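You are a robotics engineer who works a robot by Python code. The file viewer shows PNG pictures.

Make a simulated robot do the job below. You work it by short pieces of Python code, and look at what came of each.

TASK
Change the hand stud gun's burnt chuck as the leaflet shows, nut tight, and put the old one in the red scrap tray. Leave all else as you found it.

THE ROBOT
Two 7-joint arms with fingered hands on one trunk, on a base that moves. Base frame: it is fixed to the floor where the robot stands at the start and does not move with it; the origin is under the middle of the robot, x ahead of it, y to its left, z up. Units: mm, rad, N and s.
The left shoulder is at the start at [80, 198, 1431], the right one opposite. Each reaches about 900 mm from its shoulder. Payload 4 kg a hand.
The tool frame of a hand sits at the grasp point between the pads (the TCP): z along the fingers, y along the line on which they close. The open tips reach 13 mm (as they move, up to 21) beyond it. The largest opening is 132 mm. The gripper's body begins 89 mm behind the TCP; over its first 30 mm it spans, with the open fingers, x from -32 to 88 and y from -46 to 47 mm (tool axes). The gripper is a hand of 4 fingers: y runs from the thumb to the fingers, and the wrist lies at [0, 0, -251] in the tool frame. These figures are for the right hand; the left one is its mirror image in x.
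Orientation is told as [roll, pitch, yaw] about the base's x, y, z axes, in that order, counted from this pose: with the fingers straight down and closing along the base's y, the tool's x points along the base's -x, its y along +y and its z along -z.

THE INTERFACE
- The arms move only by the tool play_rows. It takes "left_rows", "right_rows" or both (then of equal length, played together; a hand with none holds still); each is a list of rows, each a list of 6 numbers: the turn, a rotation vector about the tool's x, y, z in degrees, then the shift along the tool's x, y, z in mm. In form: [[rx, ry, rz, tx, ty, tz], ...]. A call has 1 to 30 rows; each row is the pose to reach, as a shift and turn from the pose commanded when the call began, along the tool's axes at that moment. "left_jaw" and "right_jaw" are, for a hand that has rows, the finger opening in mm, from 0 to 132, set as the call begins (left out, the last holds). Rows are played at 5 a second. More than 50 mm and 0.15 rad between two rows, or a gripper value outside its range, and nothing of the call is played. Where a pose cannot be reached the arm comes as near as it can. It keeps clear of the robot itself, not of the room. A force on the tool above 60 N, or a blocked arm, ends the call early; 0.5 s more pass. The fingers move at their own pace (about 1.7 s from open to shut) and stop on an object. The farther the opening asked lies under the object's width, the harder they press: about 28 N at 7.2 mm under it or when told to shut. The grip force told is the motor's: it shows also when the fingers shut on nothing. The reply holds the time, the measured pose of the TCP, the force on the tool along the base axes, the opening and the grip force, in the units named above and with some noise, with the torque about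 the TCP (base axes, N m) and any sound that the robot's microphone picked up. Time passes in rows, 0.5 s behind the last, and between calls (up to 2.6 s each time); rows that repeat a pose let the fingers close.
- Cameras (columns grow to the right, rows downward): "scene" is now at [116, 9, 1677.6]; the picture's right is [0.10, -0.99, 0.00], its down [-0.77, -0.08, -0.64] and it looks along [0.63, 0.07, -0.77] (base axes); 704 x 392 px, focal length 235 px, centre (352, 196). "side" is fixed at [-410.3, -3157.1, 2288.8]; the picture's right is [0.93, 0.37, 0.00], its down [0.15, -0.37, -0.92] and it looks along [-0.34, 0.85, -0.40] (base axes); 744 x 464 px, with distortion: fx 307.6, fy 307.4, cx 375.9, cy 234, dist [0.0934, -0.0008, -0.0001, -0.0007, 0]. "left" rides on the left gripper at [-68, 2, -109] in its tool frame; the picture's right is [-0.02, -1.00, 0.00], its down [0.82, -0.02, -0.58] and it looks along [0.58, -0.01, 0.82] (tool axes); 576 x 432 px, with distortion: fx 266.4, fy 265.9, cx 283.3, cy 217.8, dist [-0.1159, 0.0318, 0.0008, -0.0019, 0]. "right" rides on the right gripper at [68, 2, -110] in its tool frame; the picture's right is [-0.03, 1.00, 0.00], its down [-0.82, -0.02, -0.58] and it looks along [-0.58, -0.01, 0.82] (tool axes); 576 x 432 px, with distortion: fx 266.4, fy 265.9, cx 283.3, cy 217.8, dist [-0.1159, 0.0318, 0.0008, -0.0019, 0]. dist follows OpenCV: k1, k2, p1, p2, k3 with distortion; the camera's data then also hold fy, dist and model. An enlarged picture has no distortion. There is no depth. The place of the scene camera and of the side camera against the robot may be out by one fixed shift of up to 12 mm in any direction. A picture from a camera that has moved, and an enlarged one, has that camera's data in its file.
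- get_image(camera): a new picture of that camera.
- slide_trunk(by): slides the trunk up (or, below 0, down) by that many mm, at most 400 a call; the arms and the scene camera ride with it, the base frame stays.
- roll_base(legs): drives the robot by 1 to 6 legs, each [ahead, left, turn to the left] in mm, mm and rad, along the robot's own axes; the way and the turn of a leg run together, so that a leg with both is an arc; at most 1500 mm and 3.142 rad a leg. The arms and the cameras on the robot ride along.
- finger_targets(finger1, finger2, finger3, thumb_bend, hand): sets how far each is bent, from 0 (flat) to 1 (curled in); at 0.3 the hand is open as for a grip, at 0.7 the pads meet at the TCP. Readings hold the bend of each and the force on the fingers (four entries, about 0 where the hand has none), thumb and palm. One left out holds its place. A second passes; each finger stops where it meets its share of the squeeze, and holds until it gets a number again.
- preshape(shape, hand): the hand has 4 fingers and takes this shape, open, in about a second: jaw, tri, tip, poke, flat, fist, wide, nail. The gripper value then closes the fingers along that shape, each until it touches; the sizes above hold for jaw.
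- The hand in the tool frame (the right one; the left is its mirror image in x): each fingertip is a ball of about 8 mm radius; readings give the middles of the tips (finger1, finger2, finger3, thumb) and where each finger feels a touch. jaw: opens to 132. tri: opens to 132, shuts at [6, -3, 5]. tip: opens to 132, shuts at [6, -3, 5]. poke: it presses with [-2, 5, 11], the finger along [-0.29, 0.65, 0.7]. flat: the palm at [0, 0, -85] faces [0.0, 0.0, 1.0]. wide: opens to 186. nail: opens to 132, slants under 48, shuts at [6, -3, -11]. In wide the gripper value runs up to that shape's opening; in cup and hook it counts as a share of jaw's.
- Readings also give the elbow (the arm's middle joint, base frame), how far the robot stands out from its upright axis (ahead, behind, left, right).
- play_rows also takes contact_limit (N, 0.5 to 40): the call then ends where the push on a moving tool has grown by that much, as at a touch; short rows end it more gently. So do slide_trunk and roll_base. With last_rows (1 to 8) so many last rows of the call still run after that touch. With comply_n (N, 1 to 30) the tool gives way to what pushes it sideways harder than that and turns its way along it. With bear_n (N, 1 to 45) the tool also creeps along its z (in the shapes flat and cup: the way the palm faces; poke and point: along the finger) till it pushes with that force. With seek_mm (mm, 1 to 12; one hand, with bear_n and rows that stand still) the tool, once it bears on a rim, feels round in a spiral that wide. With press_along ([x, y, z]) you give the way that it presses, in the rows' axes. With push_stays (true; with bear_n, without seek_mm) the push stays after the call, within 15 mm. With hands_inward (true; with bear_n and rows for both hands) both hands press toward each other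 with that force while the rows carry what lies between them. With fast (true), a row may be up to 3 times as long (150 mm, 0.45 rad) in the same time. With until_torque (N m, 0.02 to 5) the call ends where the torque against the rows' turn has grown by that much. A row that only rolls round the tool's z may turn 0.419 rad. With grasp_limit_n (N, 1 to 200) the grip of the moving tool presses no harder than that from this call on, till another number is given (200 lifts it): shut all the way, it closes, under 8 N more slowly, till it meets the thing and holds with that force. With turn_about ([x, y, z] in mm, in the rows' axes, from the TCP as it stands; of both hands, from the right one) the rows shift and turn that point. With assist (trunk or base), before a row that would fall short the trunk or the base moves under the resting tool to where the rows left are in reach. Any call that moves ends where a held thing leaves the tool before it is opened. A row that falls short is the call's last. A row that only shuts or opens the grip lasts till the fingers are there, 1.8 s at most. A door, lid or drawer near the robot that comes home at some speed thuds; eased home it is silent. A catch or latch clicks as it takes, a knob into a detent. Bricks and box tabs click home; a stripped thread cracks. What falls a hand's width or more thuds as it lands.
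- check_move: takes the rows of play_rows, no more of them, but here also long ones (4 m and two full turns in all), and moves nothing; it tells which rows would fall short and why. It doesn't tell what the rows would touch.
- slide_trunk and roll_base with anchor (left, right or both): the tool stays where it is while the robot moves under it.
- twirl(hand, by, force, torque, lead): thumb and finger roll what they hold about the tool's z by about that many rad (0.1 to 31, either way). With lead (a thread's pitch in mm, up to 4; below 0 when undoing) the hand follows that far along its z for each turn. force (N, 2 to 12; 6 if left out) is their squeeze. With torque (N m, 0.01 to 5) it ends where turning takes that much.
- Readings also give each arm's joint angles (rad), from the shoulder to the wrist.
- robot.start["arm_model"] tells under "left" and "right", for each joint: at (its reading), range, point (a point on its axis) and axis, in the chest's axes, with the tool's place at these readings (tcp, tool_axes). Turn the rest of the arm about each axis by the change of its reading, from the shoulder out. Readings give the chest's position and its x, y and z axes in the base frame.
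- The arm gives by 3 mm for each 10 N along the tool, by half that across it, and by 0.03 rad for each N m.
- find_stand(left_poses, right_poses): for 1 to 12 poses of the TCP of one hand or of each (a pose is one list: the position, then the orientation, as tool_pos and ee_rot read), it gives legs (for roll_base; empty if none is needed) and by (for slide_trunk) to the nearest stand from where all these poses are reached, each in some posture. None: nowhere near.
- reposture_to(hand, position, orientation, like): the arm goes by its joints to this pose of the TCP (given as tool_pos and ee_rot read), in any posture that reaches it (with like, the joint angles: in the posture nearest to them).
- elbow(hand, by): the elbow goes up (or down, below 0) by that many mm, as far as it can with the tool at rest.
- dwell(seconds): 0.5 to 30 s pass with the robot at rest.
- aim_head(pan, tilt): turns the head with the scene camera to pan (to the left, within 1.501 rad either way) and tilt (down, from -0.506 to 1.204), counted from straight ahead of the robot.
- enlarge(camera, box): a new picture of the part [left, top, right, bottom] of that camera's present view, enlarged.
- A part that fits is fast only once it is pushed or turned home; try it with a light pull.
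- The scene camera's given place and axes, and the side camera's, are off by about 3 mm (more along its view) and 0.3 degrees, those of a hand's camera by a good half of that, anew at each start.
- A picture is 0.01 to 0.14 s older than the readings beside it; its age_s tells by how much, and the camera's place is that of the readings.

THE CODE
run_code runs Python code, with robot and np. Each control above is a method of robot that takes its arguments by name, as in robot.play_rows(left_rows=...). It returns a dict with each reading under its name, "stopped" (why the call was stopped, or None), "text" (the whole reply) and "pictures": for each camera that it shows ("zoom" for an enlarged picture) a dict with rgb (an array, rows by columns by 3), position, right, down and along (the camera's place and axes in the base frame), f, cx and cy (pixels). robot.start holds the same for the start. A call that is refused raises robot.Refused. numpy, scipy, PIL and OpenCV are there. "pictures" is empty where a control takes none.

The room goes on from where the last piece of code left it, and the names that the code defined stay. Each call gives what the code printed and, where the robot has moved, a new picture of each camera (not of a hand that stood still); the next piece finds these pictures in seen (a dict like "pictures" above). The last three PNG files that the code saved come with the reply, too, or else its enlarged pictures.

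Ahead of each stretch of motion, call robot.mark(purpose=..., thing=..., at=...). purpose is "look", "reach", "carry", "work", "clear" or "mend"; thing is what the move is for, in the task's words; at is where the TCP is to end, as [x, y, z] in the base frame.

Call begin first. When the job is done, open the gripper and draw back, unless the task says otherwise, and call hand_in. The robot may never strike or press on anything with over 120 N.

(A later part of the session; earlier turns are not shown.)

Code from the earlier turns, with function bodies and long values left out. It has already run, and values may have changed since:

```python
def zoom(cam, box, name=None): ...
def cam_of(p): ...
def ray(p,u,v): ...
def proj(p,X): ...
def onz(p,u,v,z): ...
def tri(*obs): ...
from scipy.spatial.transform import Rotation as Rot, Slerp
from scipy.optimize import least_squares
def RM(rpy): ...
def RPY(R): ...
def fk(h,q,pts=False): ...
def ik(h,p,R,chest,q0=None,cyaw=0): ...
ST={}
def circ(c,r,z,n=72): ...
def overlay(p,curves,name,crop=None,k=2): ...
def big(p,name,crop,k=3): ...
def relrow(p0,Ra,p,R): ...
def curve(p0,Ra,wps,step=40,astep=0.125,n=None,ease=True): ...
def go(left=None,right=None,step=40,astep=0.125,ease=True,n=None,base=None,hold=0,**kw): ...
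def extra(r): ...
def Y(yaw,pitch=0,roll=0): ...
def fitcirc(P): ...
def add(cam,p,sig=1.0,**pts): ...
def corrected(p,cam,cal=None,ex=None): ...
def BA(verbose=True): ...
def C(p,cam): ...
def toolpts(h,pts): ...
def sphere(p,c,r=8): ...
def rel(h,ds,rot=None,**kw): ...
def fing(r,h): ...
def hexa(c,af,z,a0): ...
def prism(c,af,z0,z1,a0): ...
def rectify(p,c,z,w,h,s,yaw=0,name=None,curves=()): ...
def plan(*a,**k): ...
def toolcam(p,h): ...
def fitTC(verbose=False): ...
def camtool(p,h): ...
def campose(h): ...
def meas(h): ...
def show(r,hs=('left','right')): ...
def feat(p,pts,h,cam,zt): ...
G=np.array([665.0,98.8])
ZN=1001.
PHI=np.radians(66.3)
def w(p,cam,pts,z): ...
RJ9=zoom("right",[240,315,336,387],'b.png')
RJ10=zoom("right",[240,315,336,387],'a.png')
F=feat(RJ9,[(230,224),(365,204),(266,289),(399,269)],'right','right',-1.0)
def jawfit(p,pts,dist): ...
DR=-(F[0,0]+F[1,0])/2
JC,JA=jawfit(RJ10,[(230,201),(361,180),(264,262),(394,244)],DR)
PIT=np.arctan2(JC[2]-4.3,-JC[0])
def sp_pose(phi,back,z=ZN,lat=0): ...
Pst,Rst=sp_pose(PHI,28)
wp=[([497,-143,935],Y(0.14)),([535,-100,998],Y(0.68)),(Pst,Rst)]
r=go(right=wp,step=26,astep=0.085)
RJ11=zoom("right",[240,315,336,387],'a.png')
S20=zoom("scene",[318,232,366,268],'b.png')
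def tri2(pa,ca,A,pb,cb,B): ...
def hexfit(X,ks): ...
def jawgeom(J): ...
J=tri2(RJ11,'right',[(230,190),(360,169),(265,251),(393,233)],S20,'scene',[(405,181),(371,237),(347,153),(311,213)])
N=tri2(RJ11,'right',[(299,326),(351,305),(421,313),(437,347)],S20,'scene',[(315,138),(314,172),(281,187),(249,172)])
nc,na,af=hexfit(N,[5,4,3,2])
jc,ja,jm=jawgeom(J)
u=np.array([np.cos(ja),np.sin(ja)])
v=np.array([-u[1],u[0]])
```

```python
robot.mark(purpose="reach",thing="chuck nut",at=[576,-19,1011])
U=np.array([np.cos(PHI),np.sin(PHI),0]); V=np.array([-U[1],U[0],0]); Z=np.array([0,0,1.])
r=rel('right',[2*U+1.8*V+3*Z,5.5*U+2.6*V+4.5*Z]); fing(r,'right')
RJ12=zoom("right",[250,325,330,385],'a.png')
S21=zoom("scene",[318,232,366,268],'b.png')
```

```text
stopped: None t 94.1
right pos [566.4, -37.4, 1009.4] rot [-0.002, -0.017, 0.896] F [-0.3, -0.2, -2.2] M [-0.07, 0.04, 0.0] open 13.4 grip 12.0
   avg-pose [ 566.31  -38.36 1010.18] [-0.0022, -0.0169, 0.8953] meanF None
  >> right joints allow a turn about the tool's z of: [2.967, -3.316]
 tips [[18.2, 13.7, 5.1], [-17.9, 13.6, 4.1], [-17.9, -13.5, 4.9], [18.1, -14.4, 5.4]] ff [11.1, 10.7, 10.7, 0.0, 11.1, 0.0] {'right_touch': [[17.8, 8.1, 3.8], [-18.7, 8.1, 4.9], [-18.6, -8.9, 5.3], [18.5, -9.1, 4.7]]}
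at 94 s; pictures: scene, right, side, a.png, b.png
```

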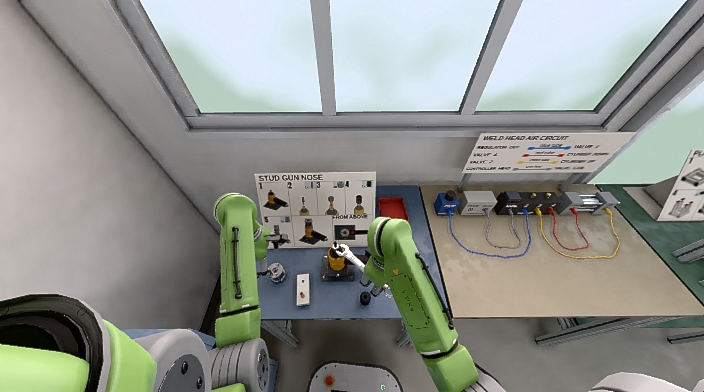

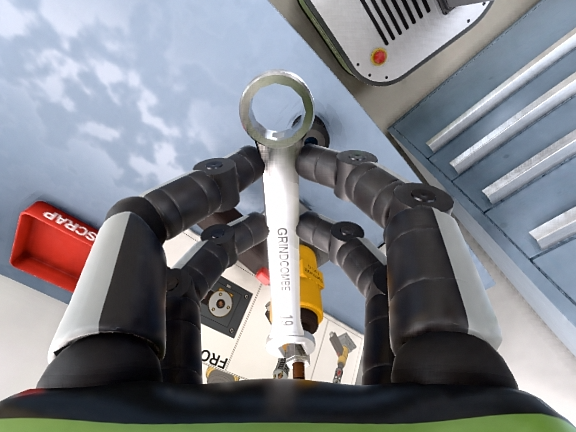

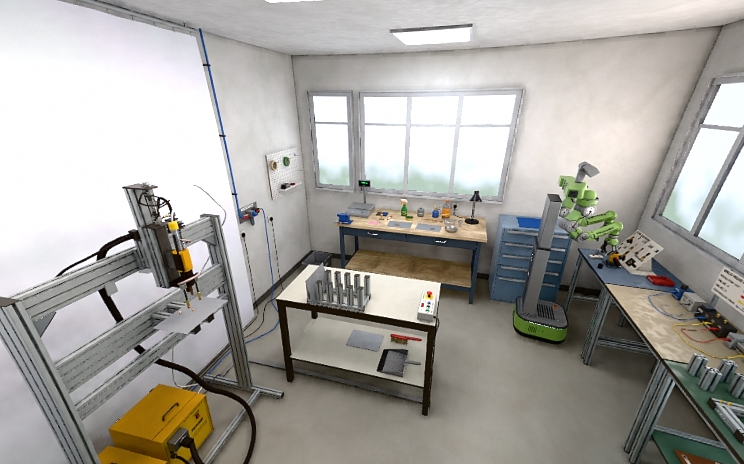

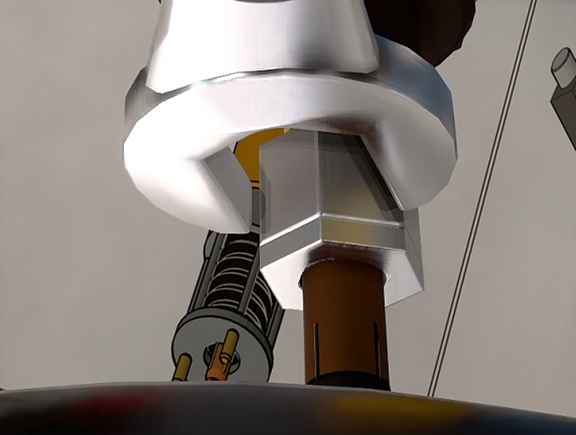

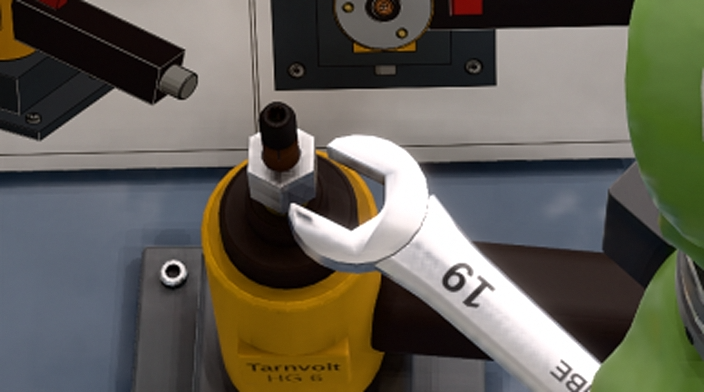

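```python
J=tri2(RJ12,'right',[(202,159),(359,135),(247,231),(403,208)],S21,'scene',[(386,173),(352,229),(328,146),(290,205)])
N=tri2(RJ12,'right',[(260,270),(320,245),(405,251),(423,290)],S21,'scene',[(315,138),(314,172),(281,187),(249,172)])
nc,na,af=hexfit(N,[5,4,3,2])
print('nut',nc,np.degrees(na)%60,af,N[:,2].mean(),'jaw z',J[:,2].mean())
for n_,X in zip(('rootA','rootB','tipA','tipB'),J): print(n_,(X[:2]-nc)@U[:2],(X[:2]-nc)@V[:2])
```

```text
[ 661.4    68.46 1008.99] 0.15
   [ 643.09   76.02 1009.19] 0.18
   [ 668.66   86.04 1008.87] 0.13
   [ 649.6    94.36 1008.68] 0.41
   [ 669.34   89.68 1012.12] 0.3
   [ 658.46   88.45 1012.66] 0.41
   [ 652.56   97.44 1012.23] 0.17
   [ 656.58  107.09 1012.35] 0.13
nut [663.01  98.39] 5.745572577839027 18.623373090435976 1012.3382596079584 jaw z 1008.9305636254118
rootA -28.052597982660203 -10.55073701694418
rootB -28.485311635854497 9.259264957159749
tipA -9.031954339897316 -10.12745665898213
tipB -9.075387224830711 10.6698320691768
at 94 s; pictures: none, as the robot has not moved
```

```python
r=rel('right',[d*U+0.2*V for d in (3,6,9,12,15,18,20,22,24,26)],contact_limit=4); fing(r,'right')
RJ13=zoom("right",[250,320,330,380],'a.png')
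S22=zoom("scene",[318,232,366,268],'b.png')
```

```text
stopped: stopped in row 10 (right hand): the force on the tool changed by as much as was asked; the commanded pose now lies on the row's line, as far along as the tool got t 96.8
right pos [575.6, -17.8, 1008.9] rot [-0.003, -0.015, 0.892] F [-0.4, -1.4, -1.2] M [-0.1, 0.06, -0.07] open 13.8 grip 12.0
   avg-pose [ 575.26  -17.85 1008.67] [-0.0033, -0.0165, 0.8933] meanF None
  >> right joints allow a turn about the tool's z of: [2.967, -3.316]
  >> stopped in row 10 (right hand): the force on the tool changed by as much as was asked; the commanded pose now lies on the row's line, as far along as the tool got
 tips [[18.2, 13.7, 5.1], [-17.9, 13.6, 4.1], [-17.9, -13.5, 4.9], [18.1, -14.4, 5.4]] ff [11.7, 10.8, 12.5, 0.1, 10.5, 0.0] {'right_touch': [[17.8, 9.1, 5.0], [-17.6, 9.0, 5.5], [-19.6, -8.9, 4.8], [17.6, -8.4, 5.3]]}
at 97 s; pictures: scene, right, side, a.png, b.png
```

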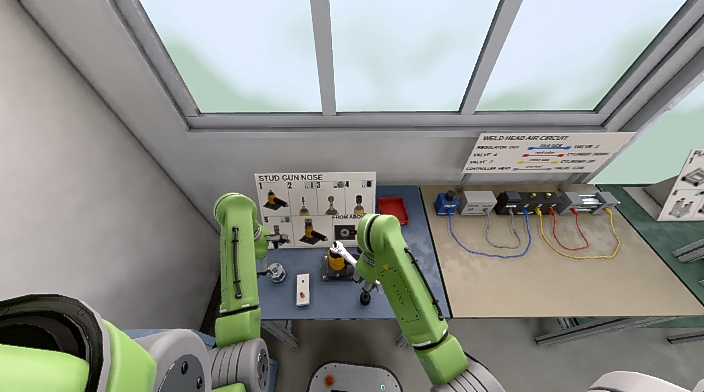

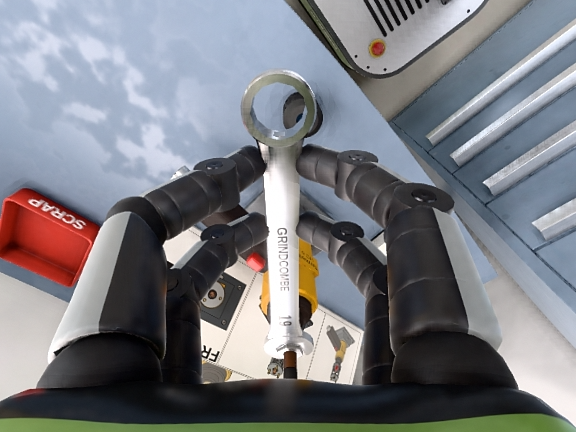

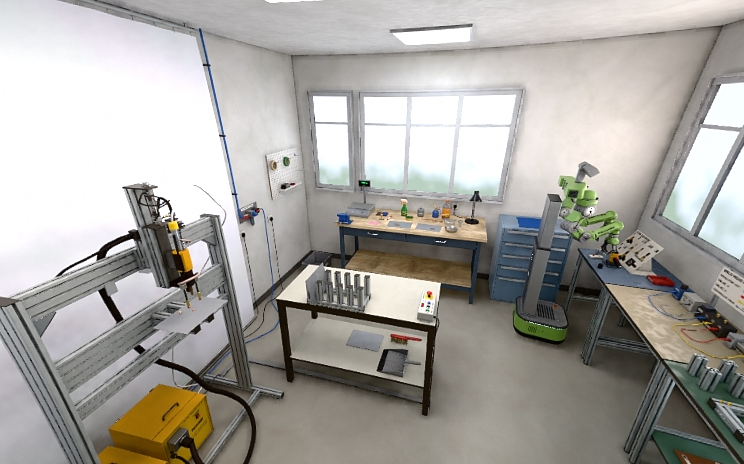

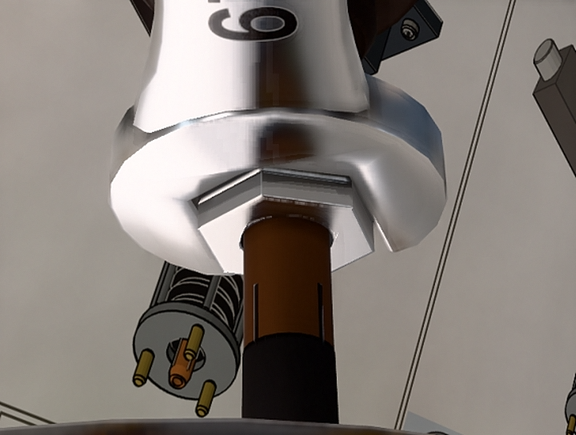

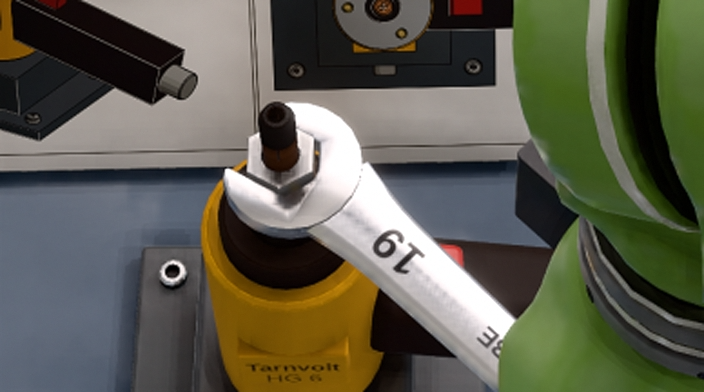

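```python
GA=np.array([664.4,98.6])
def swing(degs,h='right',c=None,inward=0.0,dz=0.0,**kw):
    c=GA if c is None else c
    P,R=meas(h); rows=[]; c3=np.r_[c,P[2]]
    rad=(c3-P)/np.linalg.norm(c3-P)
    for i,d in enumerate(degs):
        Q=Rot.from_euler('z',d,degrees=True).as_matrix(); k=min(1,(i+1)/3)
        rows.append(relrow(P,R,c3+Q@(P+inward*k*rad-c3)+[0,0,dz*k],Q@R))
    r=robot.play_rows(**{h+'_rows':rows},**kw); show(r,[h]); extra(r); fing(r,h)
    P,R=meas(h); F=np.array(r[h+'_ft_force']); M=np.array(r[h+'_moment'])
    print('torque on hand about nut axis',round(float(M[2]+np.cross((P-np.r_[c,P[2]])/1000,F)[2]),2))
    return r
NUT_ON=meas('right')
robot.mark(purpose="work",thing="chuck nut",at=[640,-46,1009])
r=swing(np.arange(2,27,2),contact_limit=14)
RJ14=zoom("right",[250,320,330,380],'a.png')
S23=zoom("scene",[318,232,366,268],'b.png')
```

```text
stopped: None t 99.9
right pos [635.8, -43.7, 1009.1] rot [0.005, -0.013, 1.346] F [-0.9, -3.0, -1.1] M [-0.07, 0.02, -0.02] open 13.8 grip 12.0
   avg-pose [ 634.81  -44.26 1009.28] [0.0039, -0.0128, 1.3461] meanF None
  >> right joints allow a turn about the tool's z of: [3.665, -2.793]
 tips [[18.2, 13.7, 5.1], [-17.9, 13.6, 4.1], [-17.9, -13.5, 4.9], [19.8, -13.2, 4.3]] ff [11.0, 11.6, 12.0, 0.0, 10.2, 0.1] {'right_touch': [[17.5, 8.7, 4.9], [-17.9, 8.9, 4.8], [-18.8, -9.0, 4.7], [18.6, -7.3, 3.8]]}
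torque on hand about nut axis -0.06
at 100 s; pictures: scene, right, side, a.png, b.png
```

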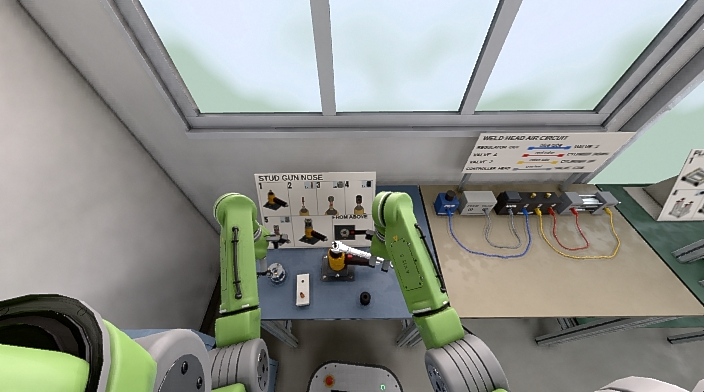

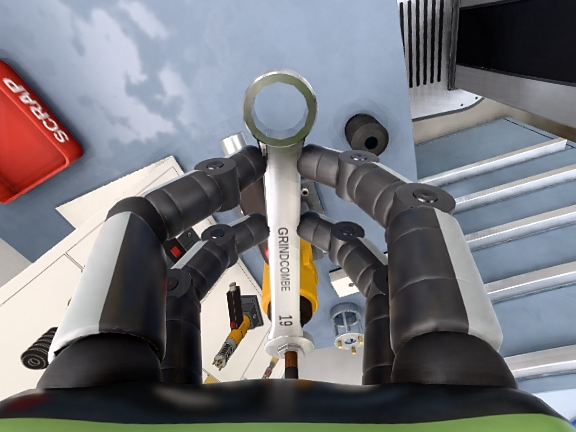

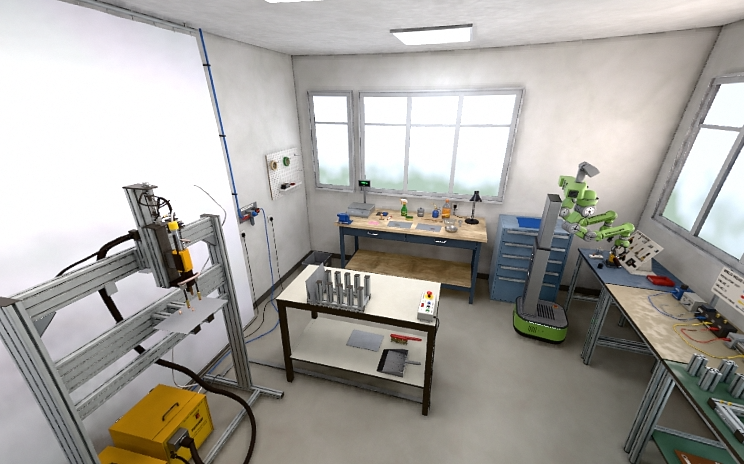

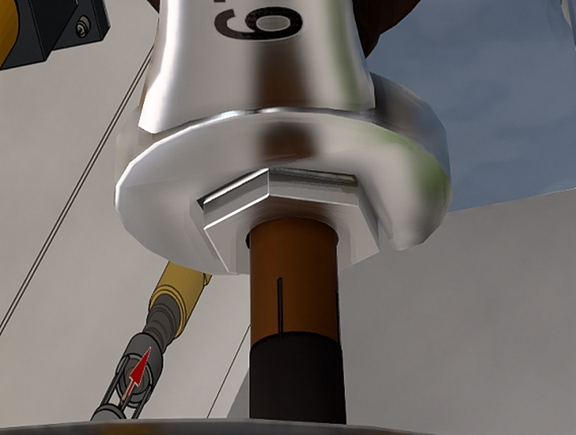

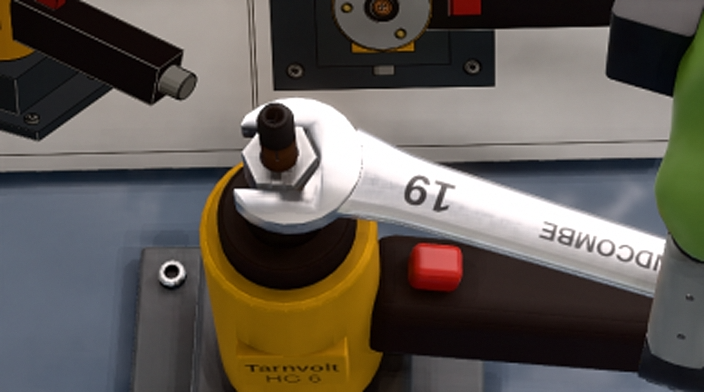

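```python
r=swing(np.arange(2,15,2),contact_limit=3,inward=-0.5)
RJ15=zoom("right",[250,320,330,380],'a.png')
S24=zoom("scene",[318,232,366,268],'b.png')
```

```text
stopped: None t 101.9
right pos [673.2, -47.3, 1010.6] rot [0.0, -0.019, 1.596] F [0.9, -0.5, -2.2] M [-0.08, -0.02, 0.0] open 13.9 grip 12.5
   avg-pose [ 672.06  -47.33 1010.41] [-0.0009, -0.0183, 1.596] meanF None
  >> right joints allow a turn about the tool's z of: [3.84, -2.618]
 tips [[18.2, 13.7, 5.1], [-17.9, 15.1, 5.6], [-17.9, -13.5, 4.9], [19.8, -13.2, 4.3]] ff [10.8, 11.7, 12.0, 0.0, 10.5, 0.0] {'right_touch': [[18.0, 8.6, 4.8], [-17.9, 9.0, 5.2], [-18.0, -9.4, 4.6], [18.7, -7.9, 4.6]]}
torque on hand about nut axis 0.13
at 102 s; pictures: scene, right, side, a.png, b.png
```

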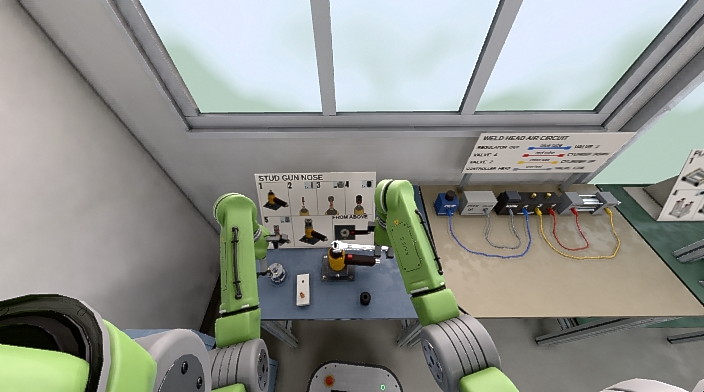

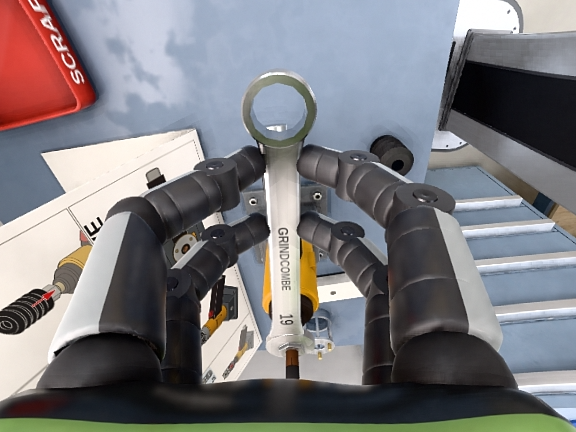

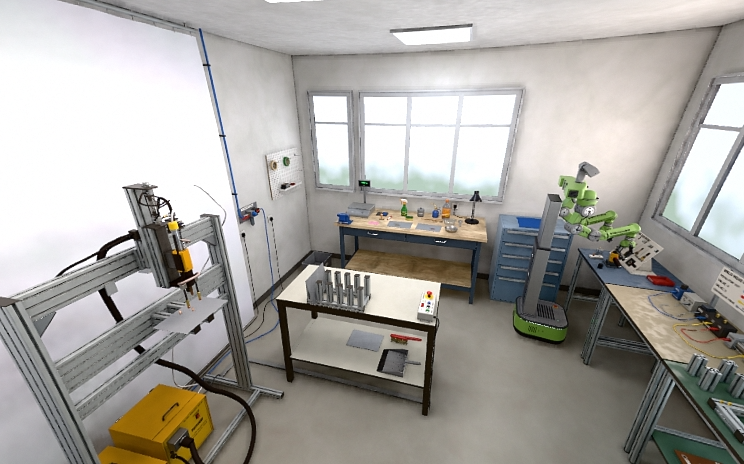

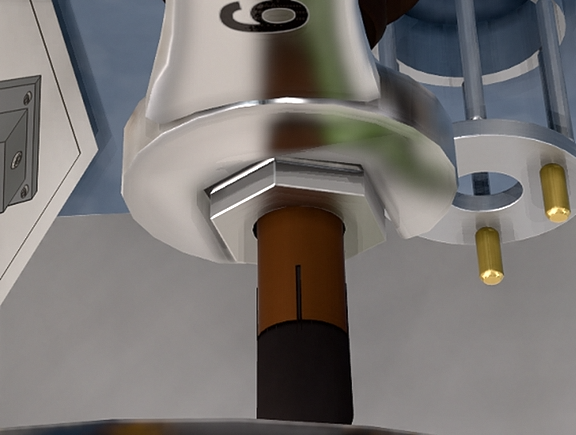

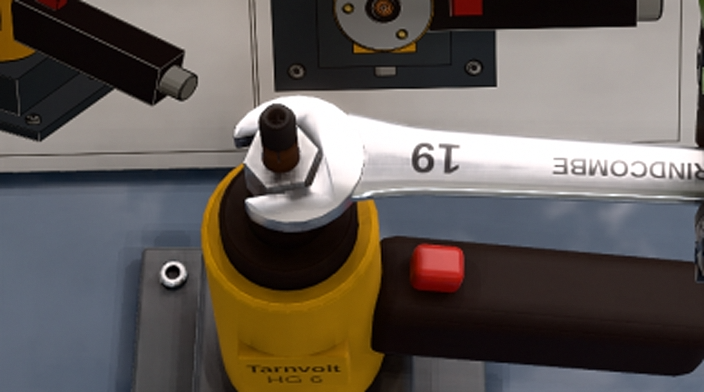

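```python
P,R=meas('right'); ph=RPY(R)[2]+JA; U2=np.array([np.cos(ph),np.sin(ph),0])
robot.mark(purpose="carry",thing="spanner",at=[489.5,-146.7,847])
r=rel('right',[-d*U2 for d in (3,8,15,23,32)],contact_limit=6); fing(r,'right')
if r['stopped'] is None:
    wp=[([625,-118,1005],Y(1.1,-0.015)),([530,-148,965],Y(0.33,-0.015)),([492,-147,900],Y(0.10,-0.012)),([489.5,-146.7,857],Y(0.094,-0.005))]
    r=go(right=wp,step=30,astep=0.11); fing(r,'right')
RJ16=zoom("right",[240,315,336,387],'a.png')
S25=zoom("scene",[318,232,366,268],'b.png')
```

```text
stopped: None t 103.7
right pos [681.5, -78.2, 1010.0] rot [0.004, -0.015, 1.594] F [-0.8, 1.0, -2.2] M [-0.1, 0.0, 0.0] open 13.9 grip 12.0
   avg-pose [ 680.84  -78.52 1009.72] [0.0013, -0.015, 1.5943] meanF None
  >> right joints allow a turn about the tool's z of: [4.014, -2.443]
 tips [[18.2, 13.7, 5.1], [-17.9, 15.1, 5.6], [-17.9, -13.5, 4.9], [17.8, -12.5, 5.2]] ff [10.8, 11.6, 11.8, 0.1, 10.6, 0.1] {'right_touch': [[17.7, 9.3, 4.2], [-17.7, 9.3, 5.4], [-18.0, -9.1, 4.4], [18.4, -8.1, 5.0]]}
stopped: None t 107.5
right pos [487.4, -146.1, 856.3] rot [-0.002, -0.007, 0.1] F [0.4, -0.2, -2.5] M [-0.03, 0.11, 0.01] open 13.9 grip 12.4
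   avg-pose [ 486.7  -146.18  856.81] [-0.0026, -0.0072, 0.0992] meanF None
  >> right joints allow a turn about the tool's z of: [1.92, -4.189]
 tips [[18.2, 13.7, 5.1], [-17.9, 15.1, 5.6], [-17.9, -13.5, 4.9], [17.8, -12.5, 5.2]] ff [10.7, 11.8, 11.8, 0.0, 10.6, 0.0] {'right_touch': [[18.1, 8.8, 5.4], [-18.1, 9.9, 5.2], [-17.9, -8.7, 4.4], [17.8, -8.9, 4.7]]}
at 108 s; pictures: scene, right, side, a.png, b.png
```

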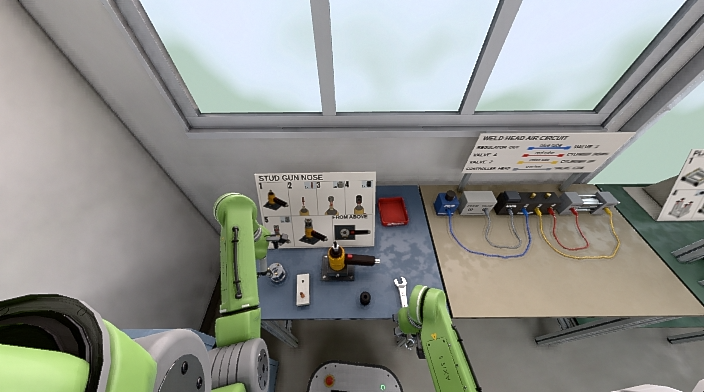

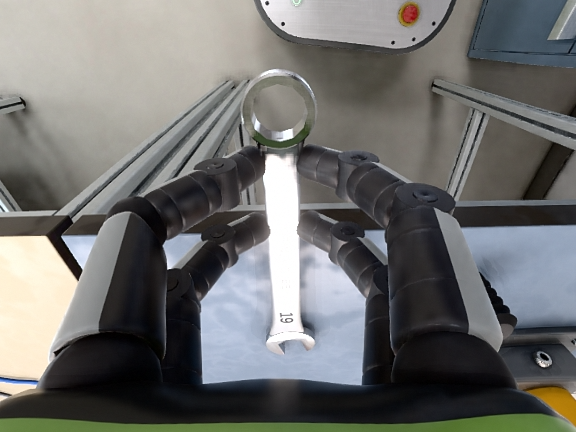

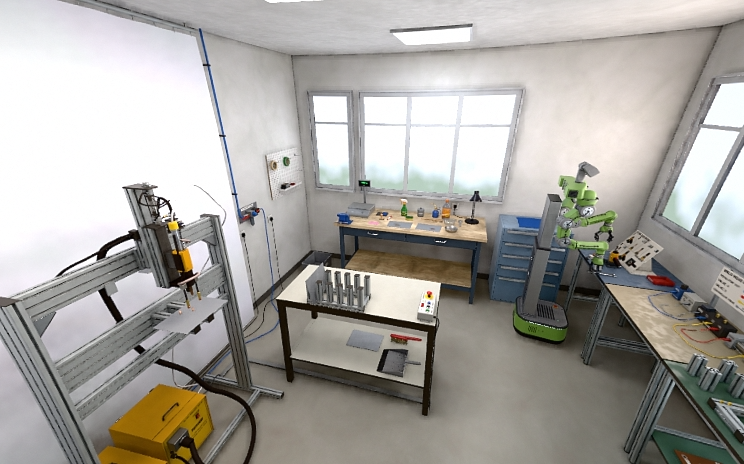

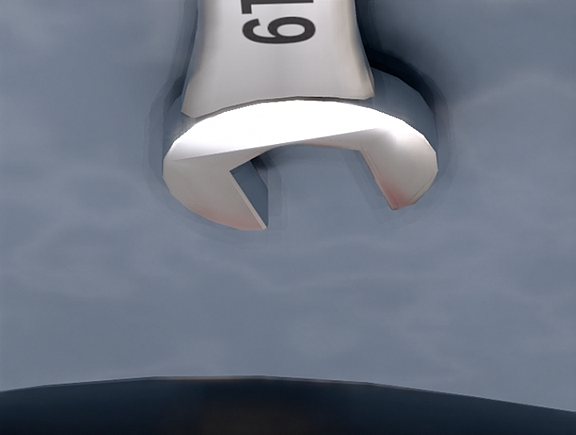

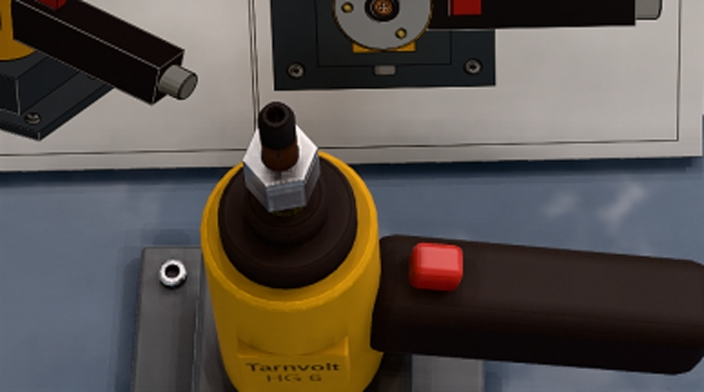

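```python
r=rel('right',[[2.5*min(1,z/5),0,-z] for z in (3,6,8,9.3)],contact_limit=5); fing(r,'right')
robot.mark(purpose="clear",thing="spanner",at=[500,-146,900])
r=rel('right',[[0,0,0]]*2,right_jaw=36,grasp_limit_n=200); fing(r,'right')
RJ17=zoom("right",[170,60,400,380],'a.png')
SP_EDGE2=meas('right')
robot.mark(purpose="reach",thing="chuck nut",at=[665,98,1006])
r=robot.preshape(shape="tip",hand="left"); show(r,['left']); fing(r,'left'); extra(r); print(r['left_bend'])
```

```text
stopped: None t 108.7
right pos [490.4, -147.0, 848.7] rot [-0.001, -0.006, 0.091] F [-0.4, 0.2, -0.8] M [0.03, -0.03, -0.01] open 13.9 grip 11.8
   avg-pose [ 490.   -147.12  848.48] [-0.0017, -0.0071, 0.0906] meanF None
  >> right joints allow a turn about the tool's z of: [1.92, -4.189]
 tips [[18.2, 13.7, 5.1], [-18.4, 13.7, 4.7], [-17.9, -13.5, 4.9], [17.8, -12.5, 5.2]] ff [10.3, 12.7, 12.5, 0.1, 10.3, 0.0] {'right_touch': [[17.1, 8.4, 5.4], [-17.5, 8.8, 4.9], [-17.7, -9.1, 4.5], [17.6, -7.8, 5.7]]}
stopped: None t 110.3
right pos [490.2, -146.9, 849.0] rot [-0.001, -0.006, 0.091] F [-0.2, -0.4, -0.4] M [0.01, 0.0, 0.0] open 35.3 grip 0.0
   avg-pose [ 489.8  -147.02  848.75] [-0.0016, -0.0066, 0.0904] meanF [0.01, 0.13, -0.11]
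  >> right joints allow a turn about the tool's z of: [1.92, -4.189]
 tips [[17.5, 24.8, 5.0], [-18.2, 25.8, 5.6], [-17.9, -25.3, 4.9], [19.2, -25.8, 5.1]] ff [0.1, 0.1, 0.1, 0.0, 0.0, 0.1] {}
stopped: None t 111.2
left pos [605.2, 304.0, 998.7] rot [0.001, 0.001, -1.46] F [-1.4, -1.2, -0.5] M [-0.03, 0.02, 0.03] open 127.0 grip 0.0
   avg-pose [604.77 303.83 998.96] [0.0006, 0.0004, -1.4599] meanF None
 tips [[-18.0, 74.4, 5.7], [18.3, 73.3, 4.8], [18.4, -74.0, 5.6], [-17.8, -74.1, 4.9]] ff [0.1, 0.1, 0.0, 0.0, 0.1, 0.0] {}
[0.3, 0.3, 0.3, 0.32]
at 111 s; pictures: scene, right, left, side, a.png
```

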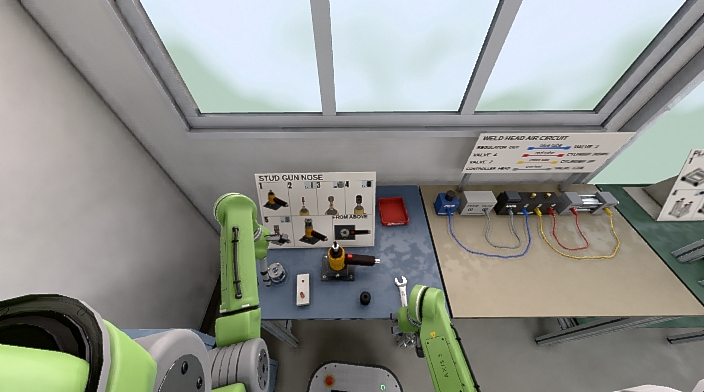

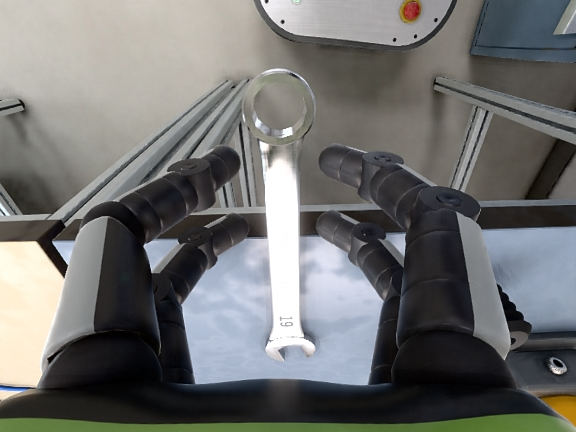

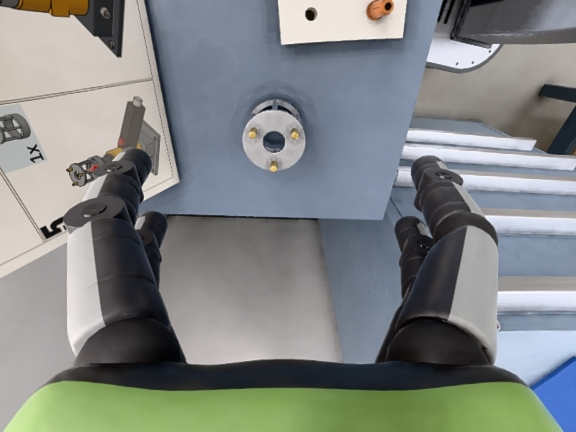

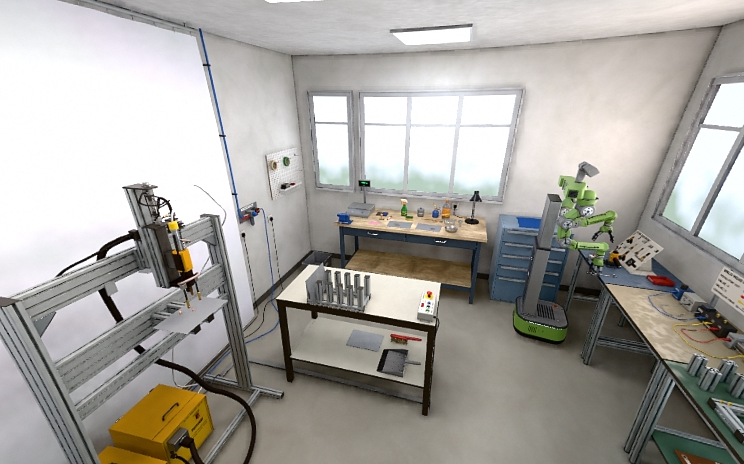

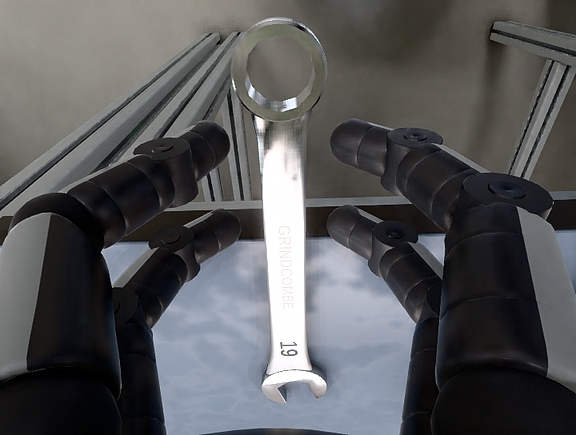

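```python
Nn=np.array([onz(C(S25,'scene'),u,v,1009.5) for u,v in [(244,159),(264,184),(304,180),(319,150)]])
nc,na,af=hexfit(Nn,[0,1,2,3]); print(nc,np.degrees(na)%60,af)
YN=np.radians(np.degrees(na)%60+30-180+30); YN=np.radians((np.degrees(na)%60)-30-90); print(np.degrees(YN))
def pinch_pose(h,c,yaw,off=None):
    R=Y(yaw); o=np.array([18. if h=='right' else -18.,0,5]) if off is None else np.array(off,float)
    return np.array(c,float)-R@o,R
Pl,Rl=pinch_pose('left',[665,98.5,1052],YN); print(Pl)
r=go(left=[([625,240,1045],None),([652,160,1058],None),(Pl,Rl)],left_jaw=34,
     right=[([490,-147,885],Y(0.09)),([505,-130,970],Y(0.45)),([546,-69,1045],Y(0.95))])
fing(r,'left'); print(r['left_bend'],r['left_joint angles'])
LN=zoom("left",[190,70,380,250],'a.png')
RN=zoom("right",[220,270,360,380],'b.png')
```

```text
[664.46  98.81] 42.7191175917645 18.668304598363683
-77.2808824082355
[ 661.04  116.06 1057.  ]
stopped: None t 113.5
left pos [660.7, 115.1, 1061.8] rot [0.001, 0.004, -1.351] F [-0.6, 1.4, -0.7] M [0.02, 0.01, 0.0] open 33.2 grip 0.1
right pos [547.9, -67.0, 1045.0] rot [0.003, -0.001, 0.952] F [0.3, 0.0, 0.4] M [0.04, -0.01, 0.0] open 35.2 grip 0.1
   avg-pose [ 660.97  115.13 1061.95] [0.0011, 0.004, -1.3499] meanF None
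   avg-pose [ 547.74  -68.   1045.3 ] [0.0032, -0.0005, 0.9507] meanF None
  >> left joints allow a turn about the tool's z of: [4.712, -1.571]
  >> right joints allow a turn about the tool's z of: [3.142, -3.142]
 tips [[-18.3, 24.0, 5.0], [18.0, 23.5, 4.8], [17.8, -25.3, 4.7], [-18.2, -24.7, 5.8]] ff [0.1, 0.0, 0.0, 0.0, 0.0, 0.0] {}
[0.6, 0.6, 0.6, 0.6] [-0.216, -0.438, 1.499, 0.902, 1.037, -2.573, 1.478]
at 114 s; pictures: scene, right, left, side, a.png, b.png
```

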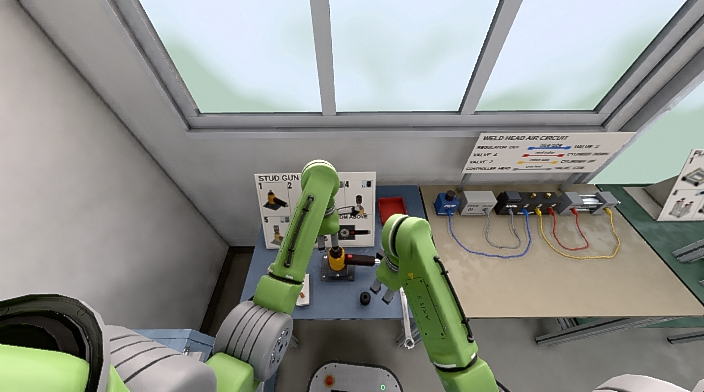

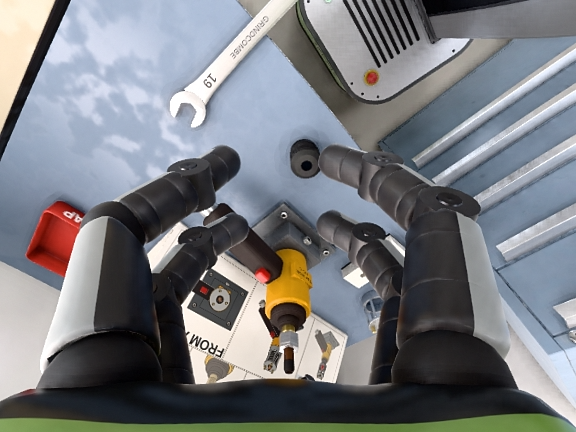

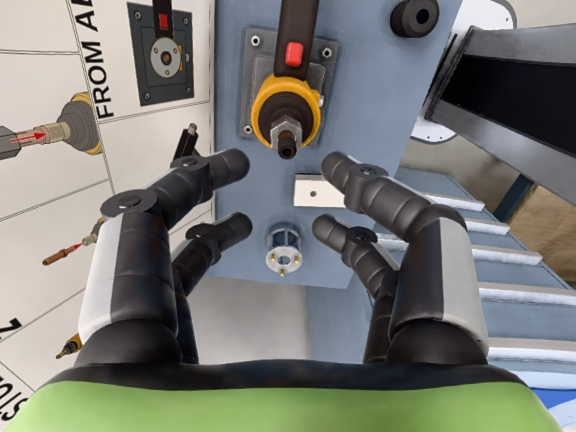

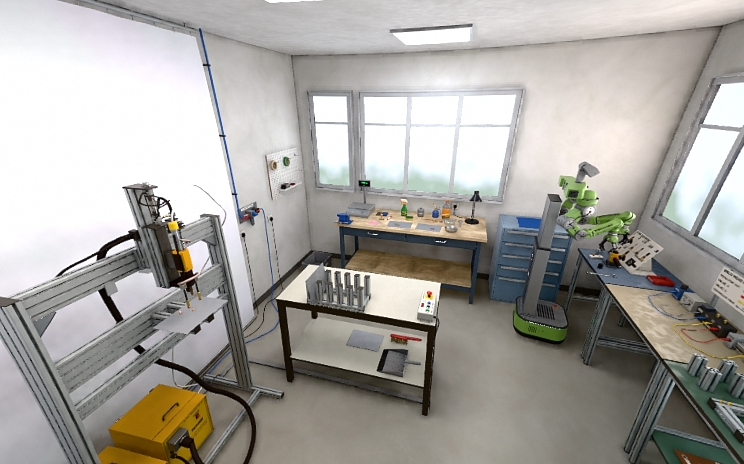

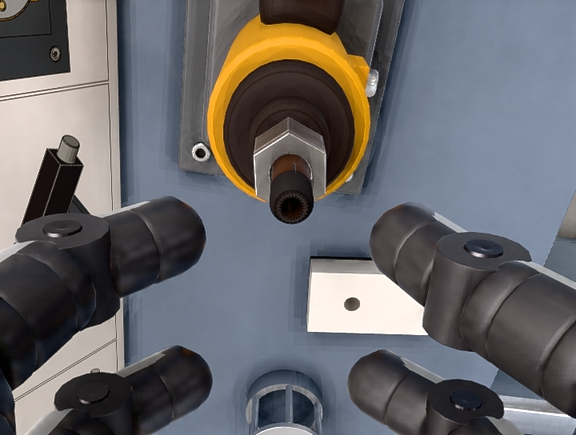

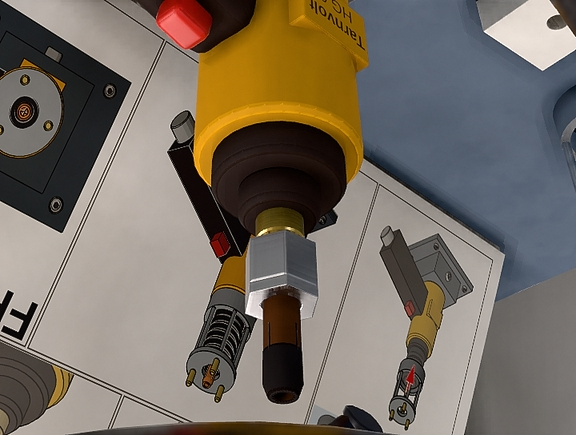

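```python
LN2=zoom("left",[239,92,335,164],'a.png')
RN2=zoom("right",[241,308,337,380],'b.png')
print(ST['chest position'],ST['trunk travel left (down, up)'])
```

```text
[203.2, -0.1, 1432.6] [-842.0, -2.0]
at 114 s; pictures: a.png, b.png
```

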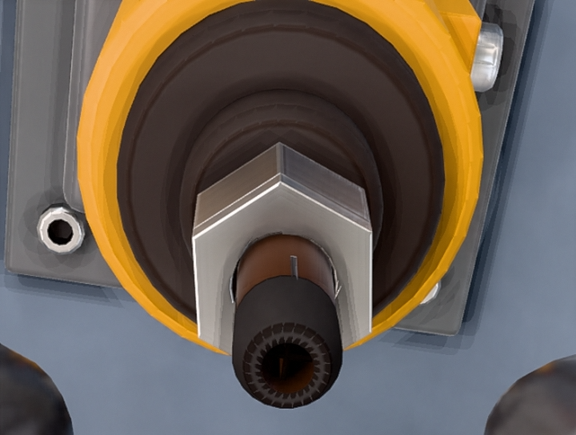

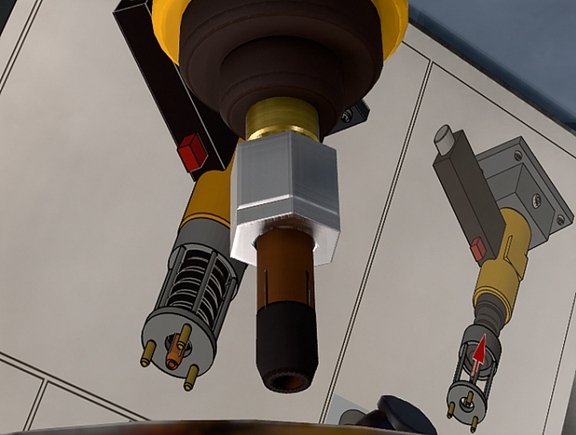

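```python
N=tri2(LN2,'left',[(371,334),(371,233),(281,182),(194,237),(280,142),(286,366)],RN2,'right',[(339,232),(293,212),(237,226),(230,257),(238,143),(288,382)])
print(hexfit(N[:4],[2,3,4,5]))
P,R=meas('left'); print('nut in left tool',R.T@(N[5]-P))
Pc,Rc=camtool(LN2,'left'); print('by cam pose',Pc,Rc.T@(np.r_[hexfit(N[:4],[2,3,4,5])[0],N[:4,2].mean()]-Pc))
print('tips',feat(LN,[(205,235),(370,240),(212,383),(348,385)],'left','left',5))
```

```text
[ 653.88  101.74 1011.19] 0.46
   [ 656.88   91.44 1010.85] 0.4
   [ 667.4    88.59 1011.2 ] 0.45
   [ 674.84   96.18 1011.42] 0.45
   [667.35  88.66 995.  ] 0.41
   [ 664.34   98.73 1035.08] 0.17
(array([664.44,  99.01]), np.float64(0.7908581437216153), np.float64(18.720095375114713))
nut in left tool [-16.84  -0.33  26.81]
by cam pose [ 661.23  115.16 1062.1 ] [-16.66  -0.49  50.87]
tips [[-18.86  17.04   5.  ]
 [-18.63 -16.38   5.  ]
 [ 18.71  17.15   5.  ]
 [ 18.49 -15.14   5.  ]]
at 114 s; pictures: none, as the robot has not moved
```

```python
G=np.array([664.3,98.8]); YN=np.radians(-75)
Pl,Rl=pinch_pose('left',[G[0],G[1],1003],YN)
r=go(left=[(Pl+[0,0,35],Rl),(Pl,Rl)],step=20,left_jaw=30)
LN3=zoom("left",[200,100,370,228],'a.png')
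RN3=zoom("right",[220,280,360,385],'b.png')
```

```text
stopped: None t 114.7
left pos [661.6, 116.9, 1007.3] rot [-0.005, -0.003, -1.31] F [0.1, 0.0, 0.8] M [0.02, -0.01, -0.02] open 30.8 grip 0.0
   avg-pose [ 662.13  116.42 1007.27] [-0.0031, -0.0022, -1.3091] meanF None
  >> left joints allow a turn about the tool's z of: [4.712, -1.745]
at 115 s; pictures: scene, left, side, a.png, b.png
```

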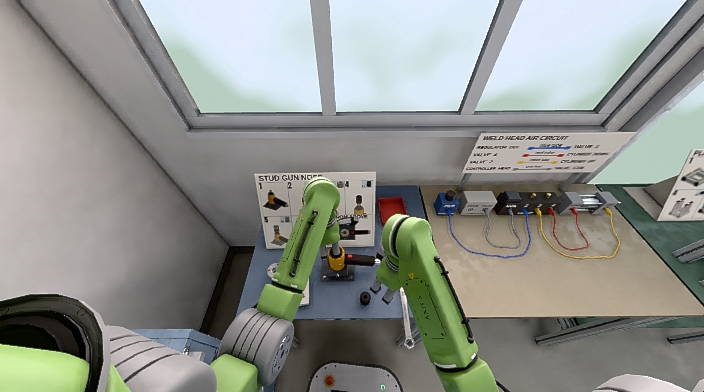

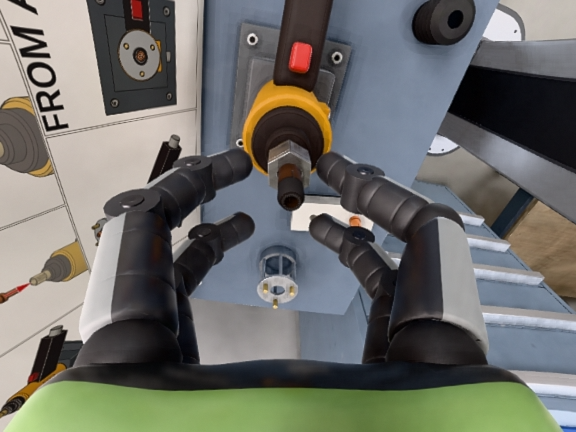

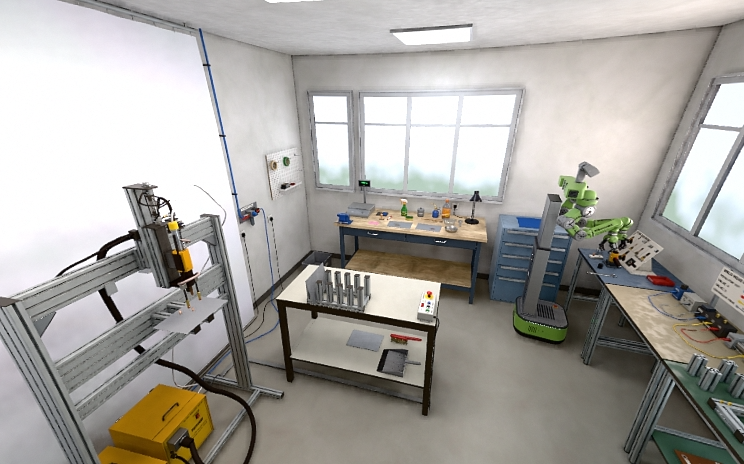

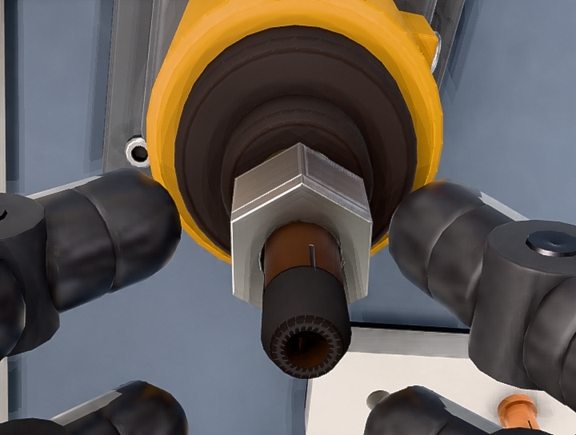

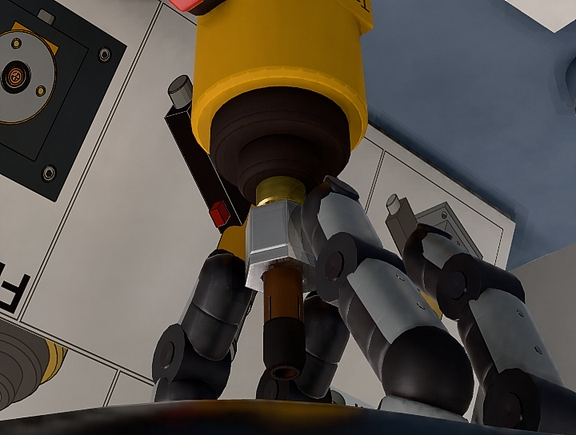

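```python
F=feat(LN3,[(302,183),(232,220),(371,222),(233,294),(367,293)],'left','left',-3.8); print(F, (F[1]+F[2]+F[3]+F[4])/4)
print('tips',feat(LN3,[(182,222),(390,228)],'left','left',5))
c=(F[1]+F[2]+F[3]+F[4])/4
dx=c[0]+18; dy=c[1]-0.2
r=robot.play_rows(left_rows=[[0,0,0,float(dx),float(dy),0]]*6,left_jaw=0,grasp_limit_n=8); show(r,['left']); fing(r,'left'); extra(r)
LN4=zoom("left",[200,100,370,228],'a.png')
```

```text
[[-28.78  -1.09  -3.8 ]
 [-23.51   7.88  -3.8 ]
 [-23.69 -10.35  -3.8 ]
 [-12.59   7.81  -3.8 ]
 [-13.22 -10.69  -3.8 ]] [-18.25  -1.34  -3.8 ]
tips [[-19.2   15.4    5.  ]
 [-19.04 -14.21   5.  ]]
stopped: None t 116.4
left pos [659.5, 115.4, 1006.1] rot [-0.005, -0.003, -1.308] F [0.3, 0.1, 0.3] M [0.01, 0.02, 0.01] open 10.5 grip 8.2
   avg-pose [ 659.07  115.21 1006.37] [-0.0043, -0.0016, -1.3086] meanF [0.32, 0.4, -0.02]
 tips [[-18.6, 15.6, 5.4], [17.7, 6.7, 4.6], [18.0, -6.0, 5.0], [-18.1, -16.1, 5.5]] ff [5.3, 0.0, 0.0, 0.1, 4.6, 0.0] {'left_touch': [[-18.5, 9.1, 4.6], None, None, [-18.9, -10.7, 5.7]]}
  >> left joints allow a turn about the tool's z of: [4.712, -1.745]
at 116 s; pictures: scene, left, side, a.png
```

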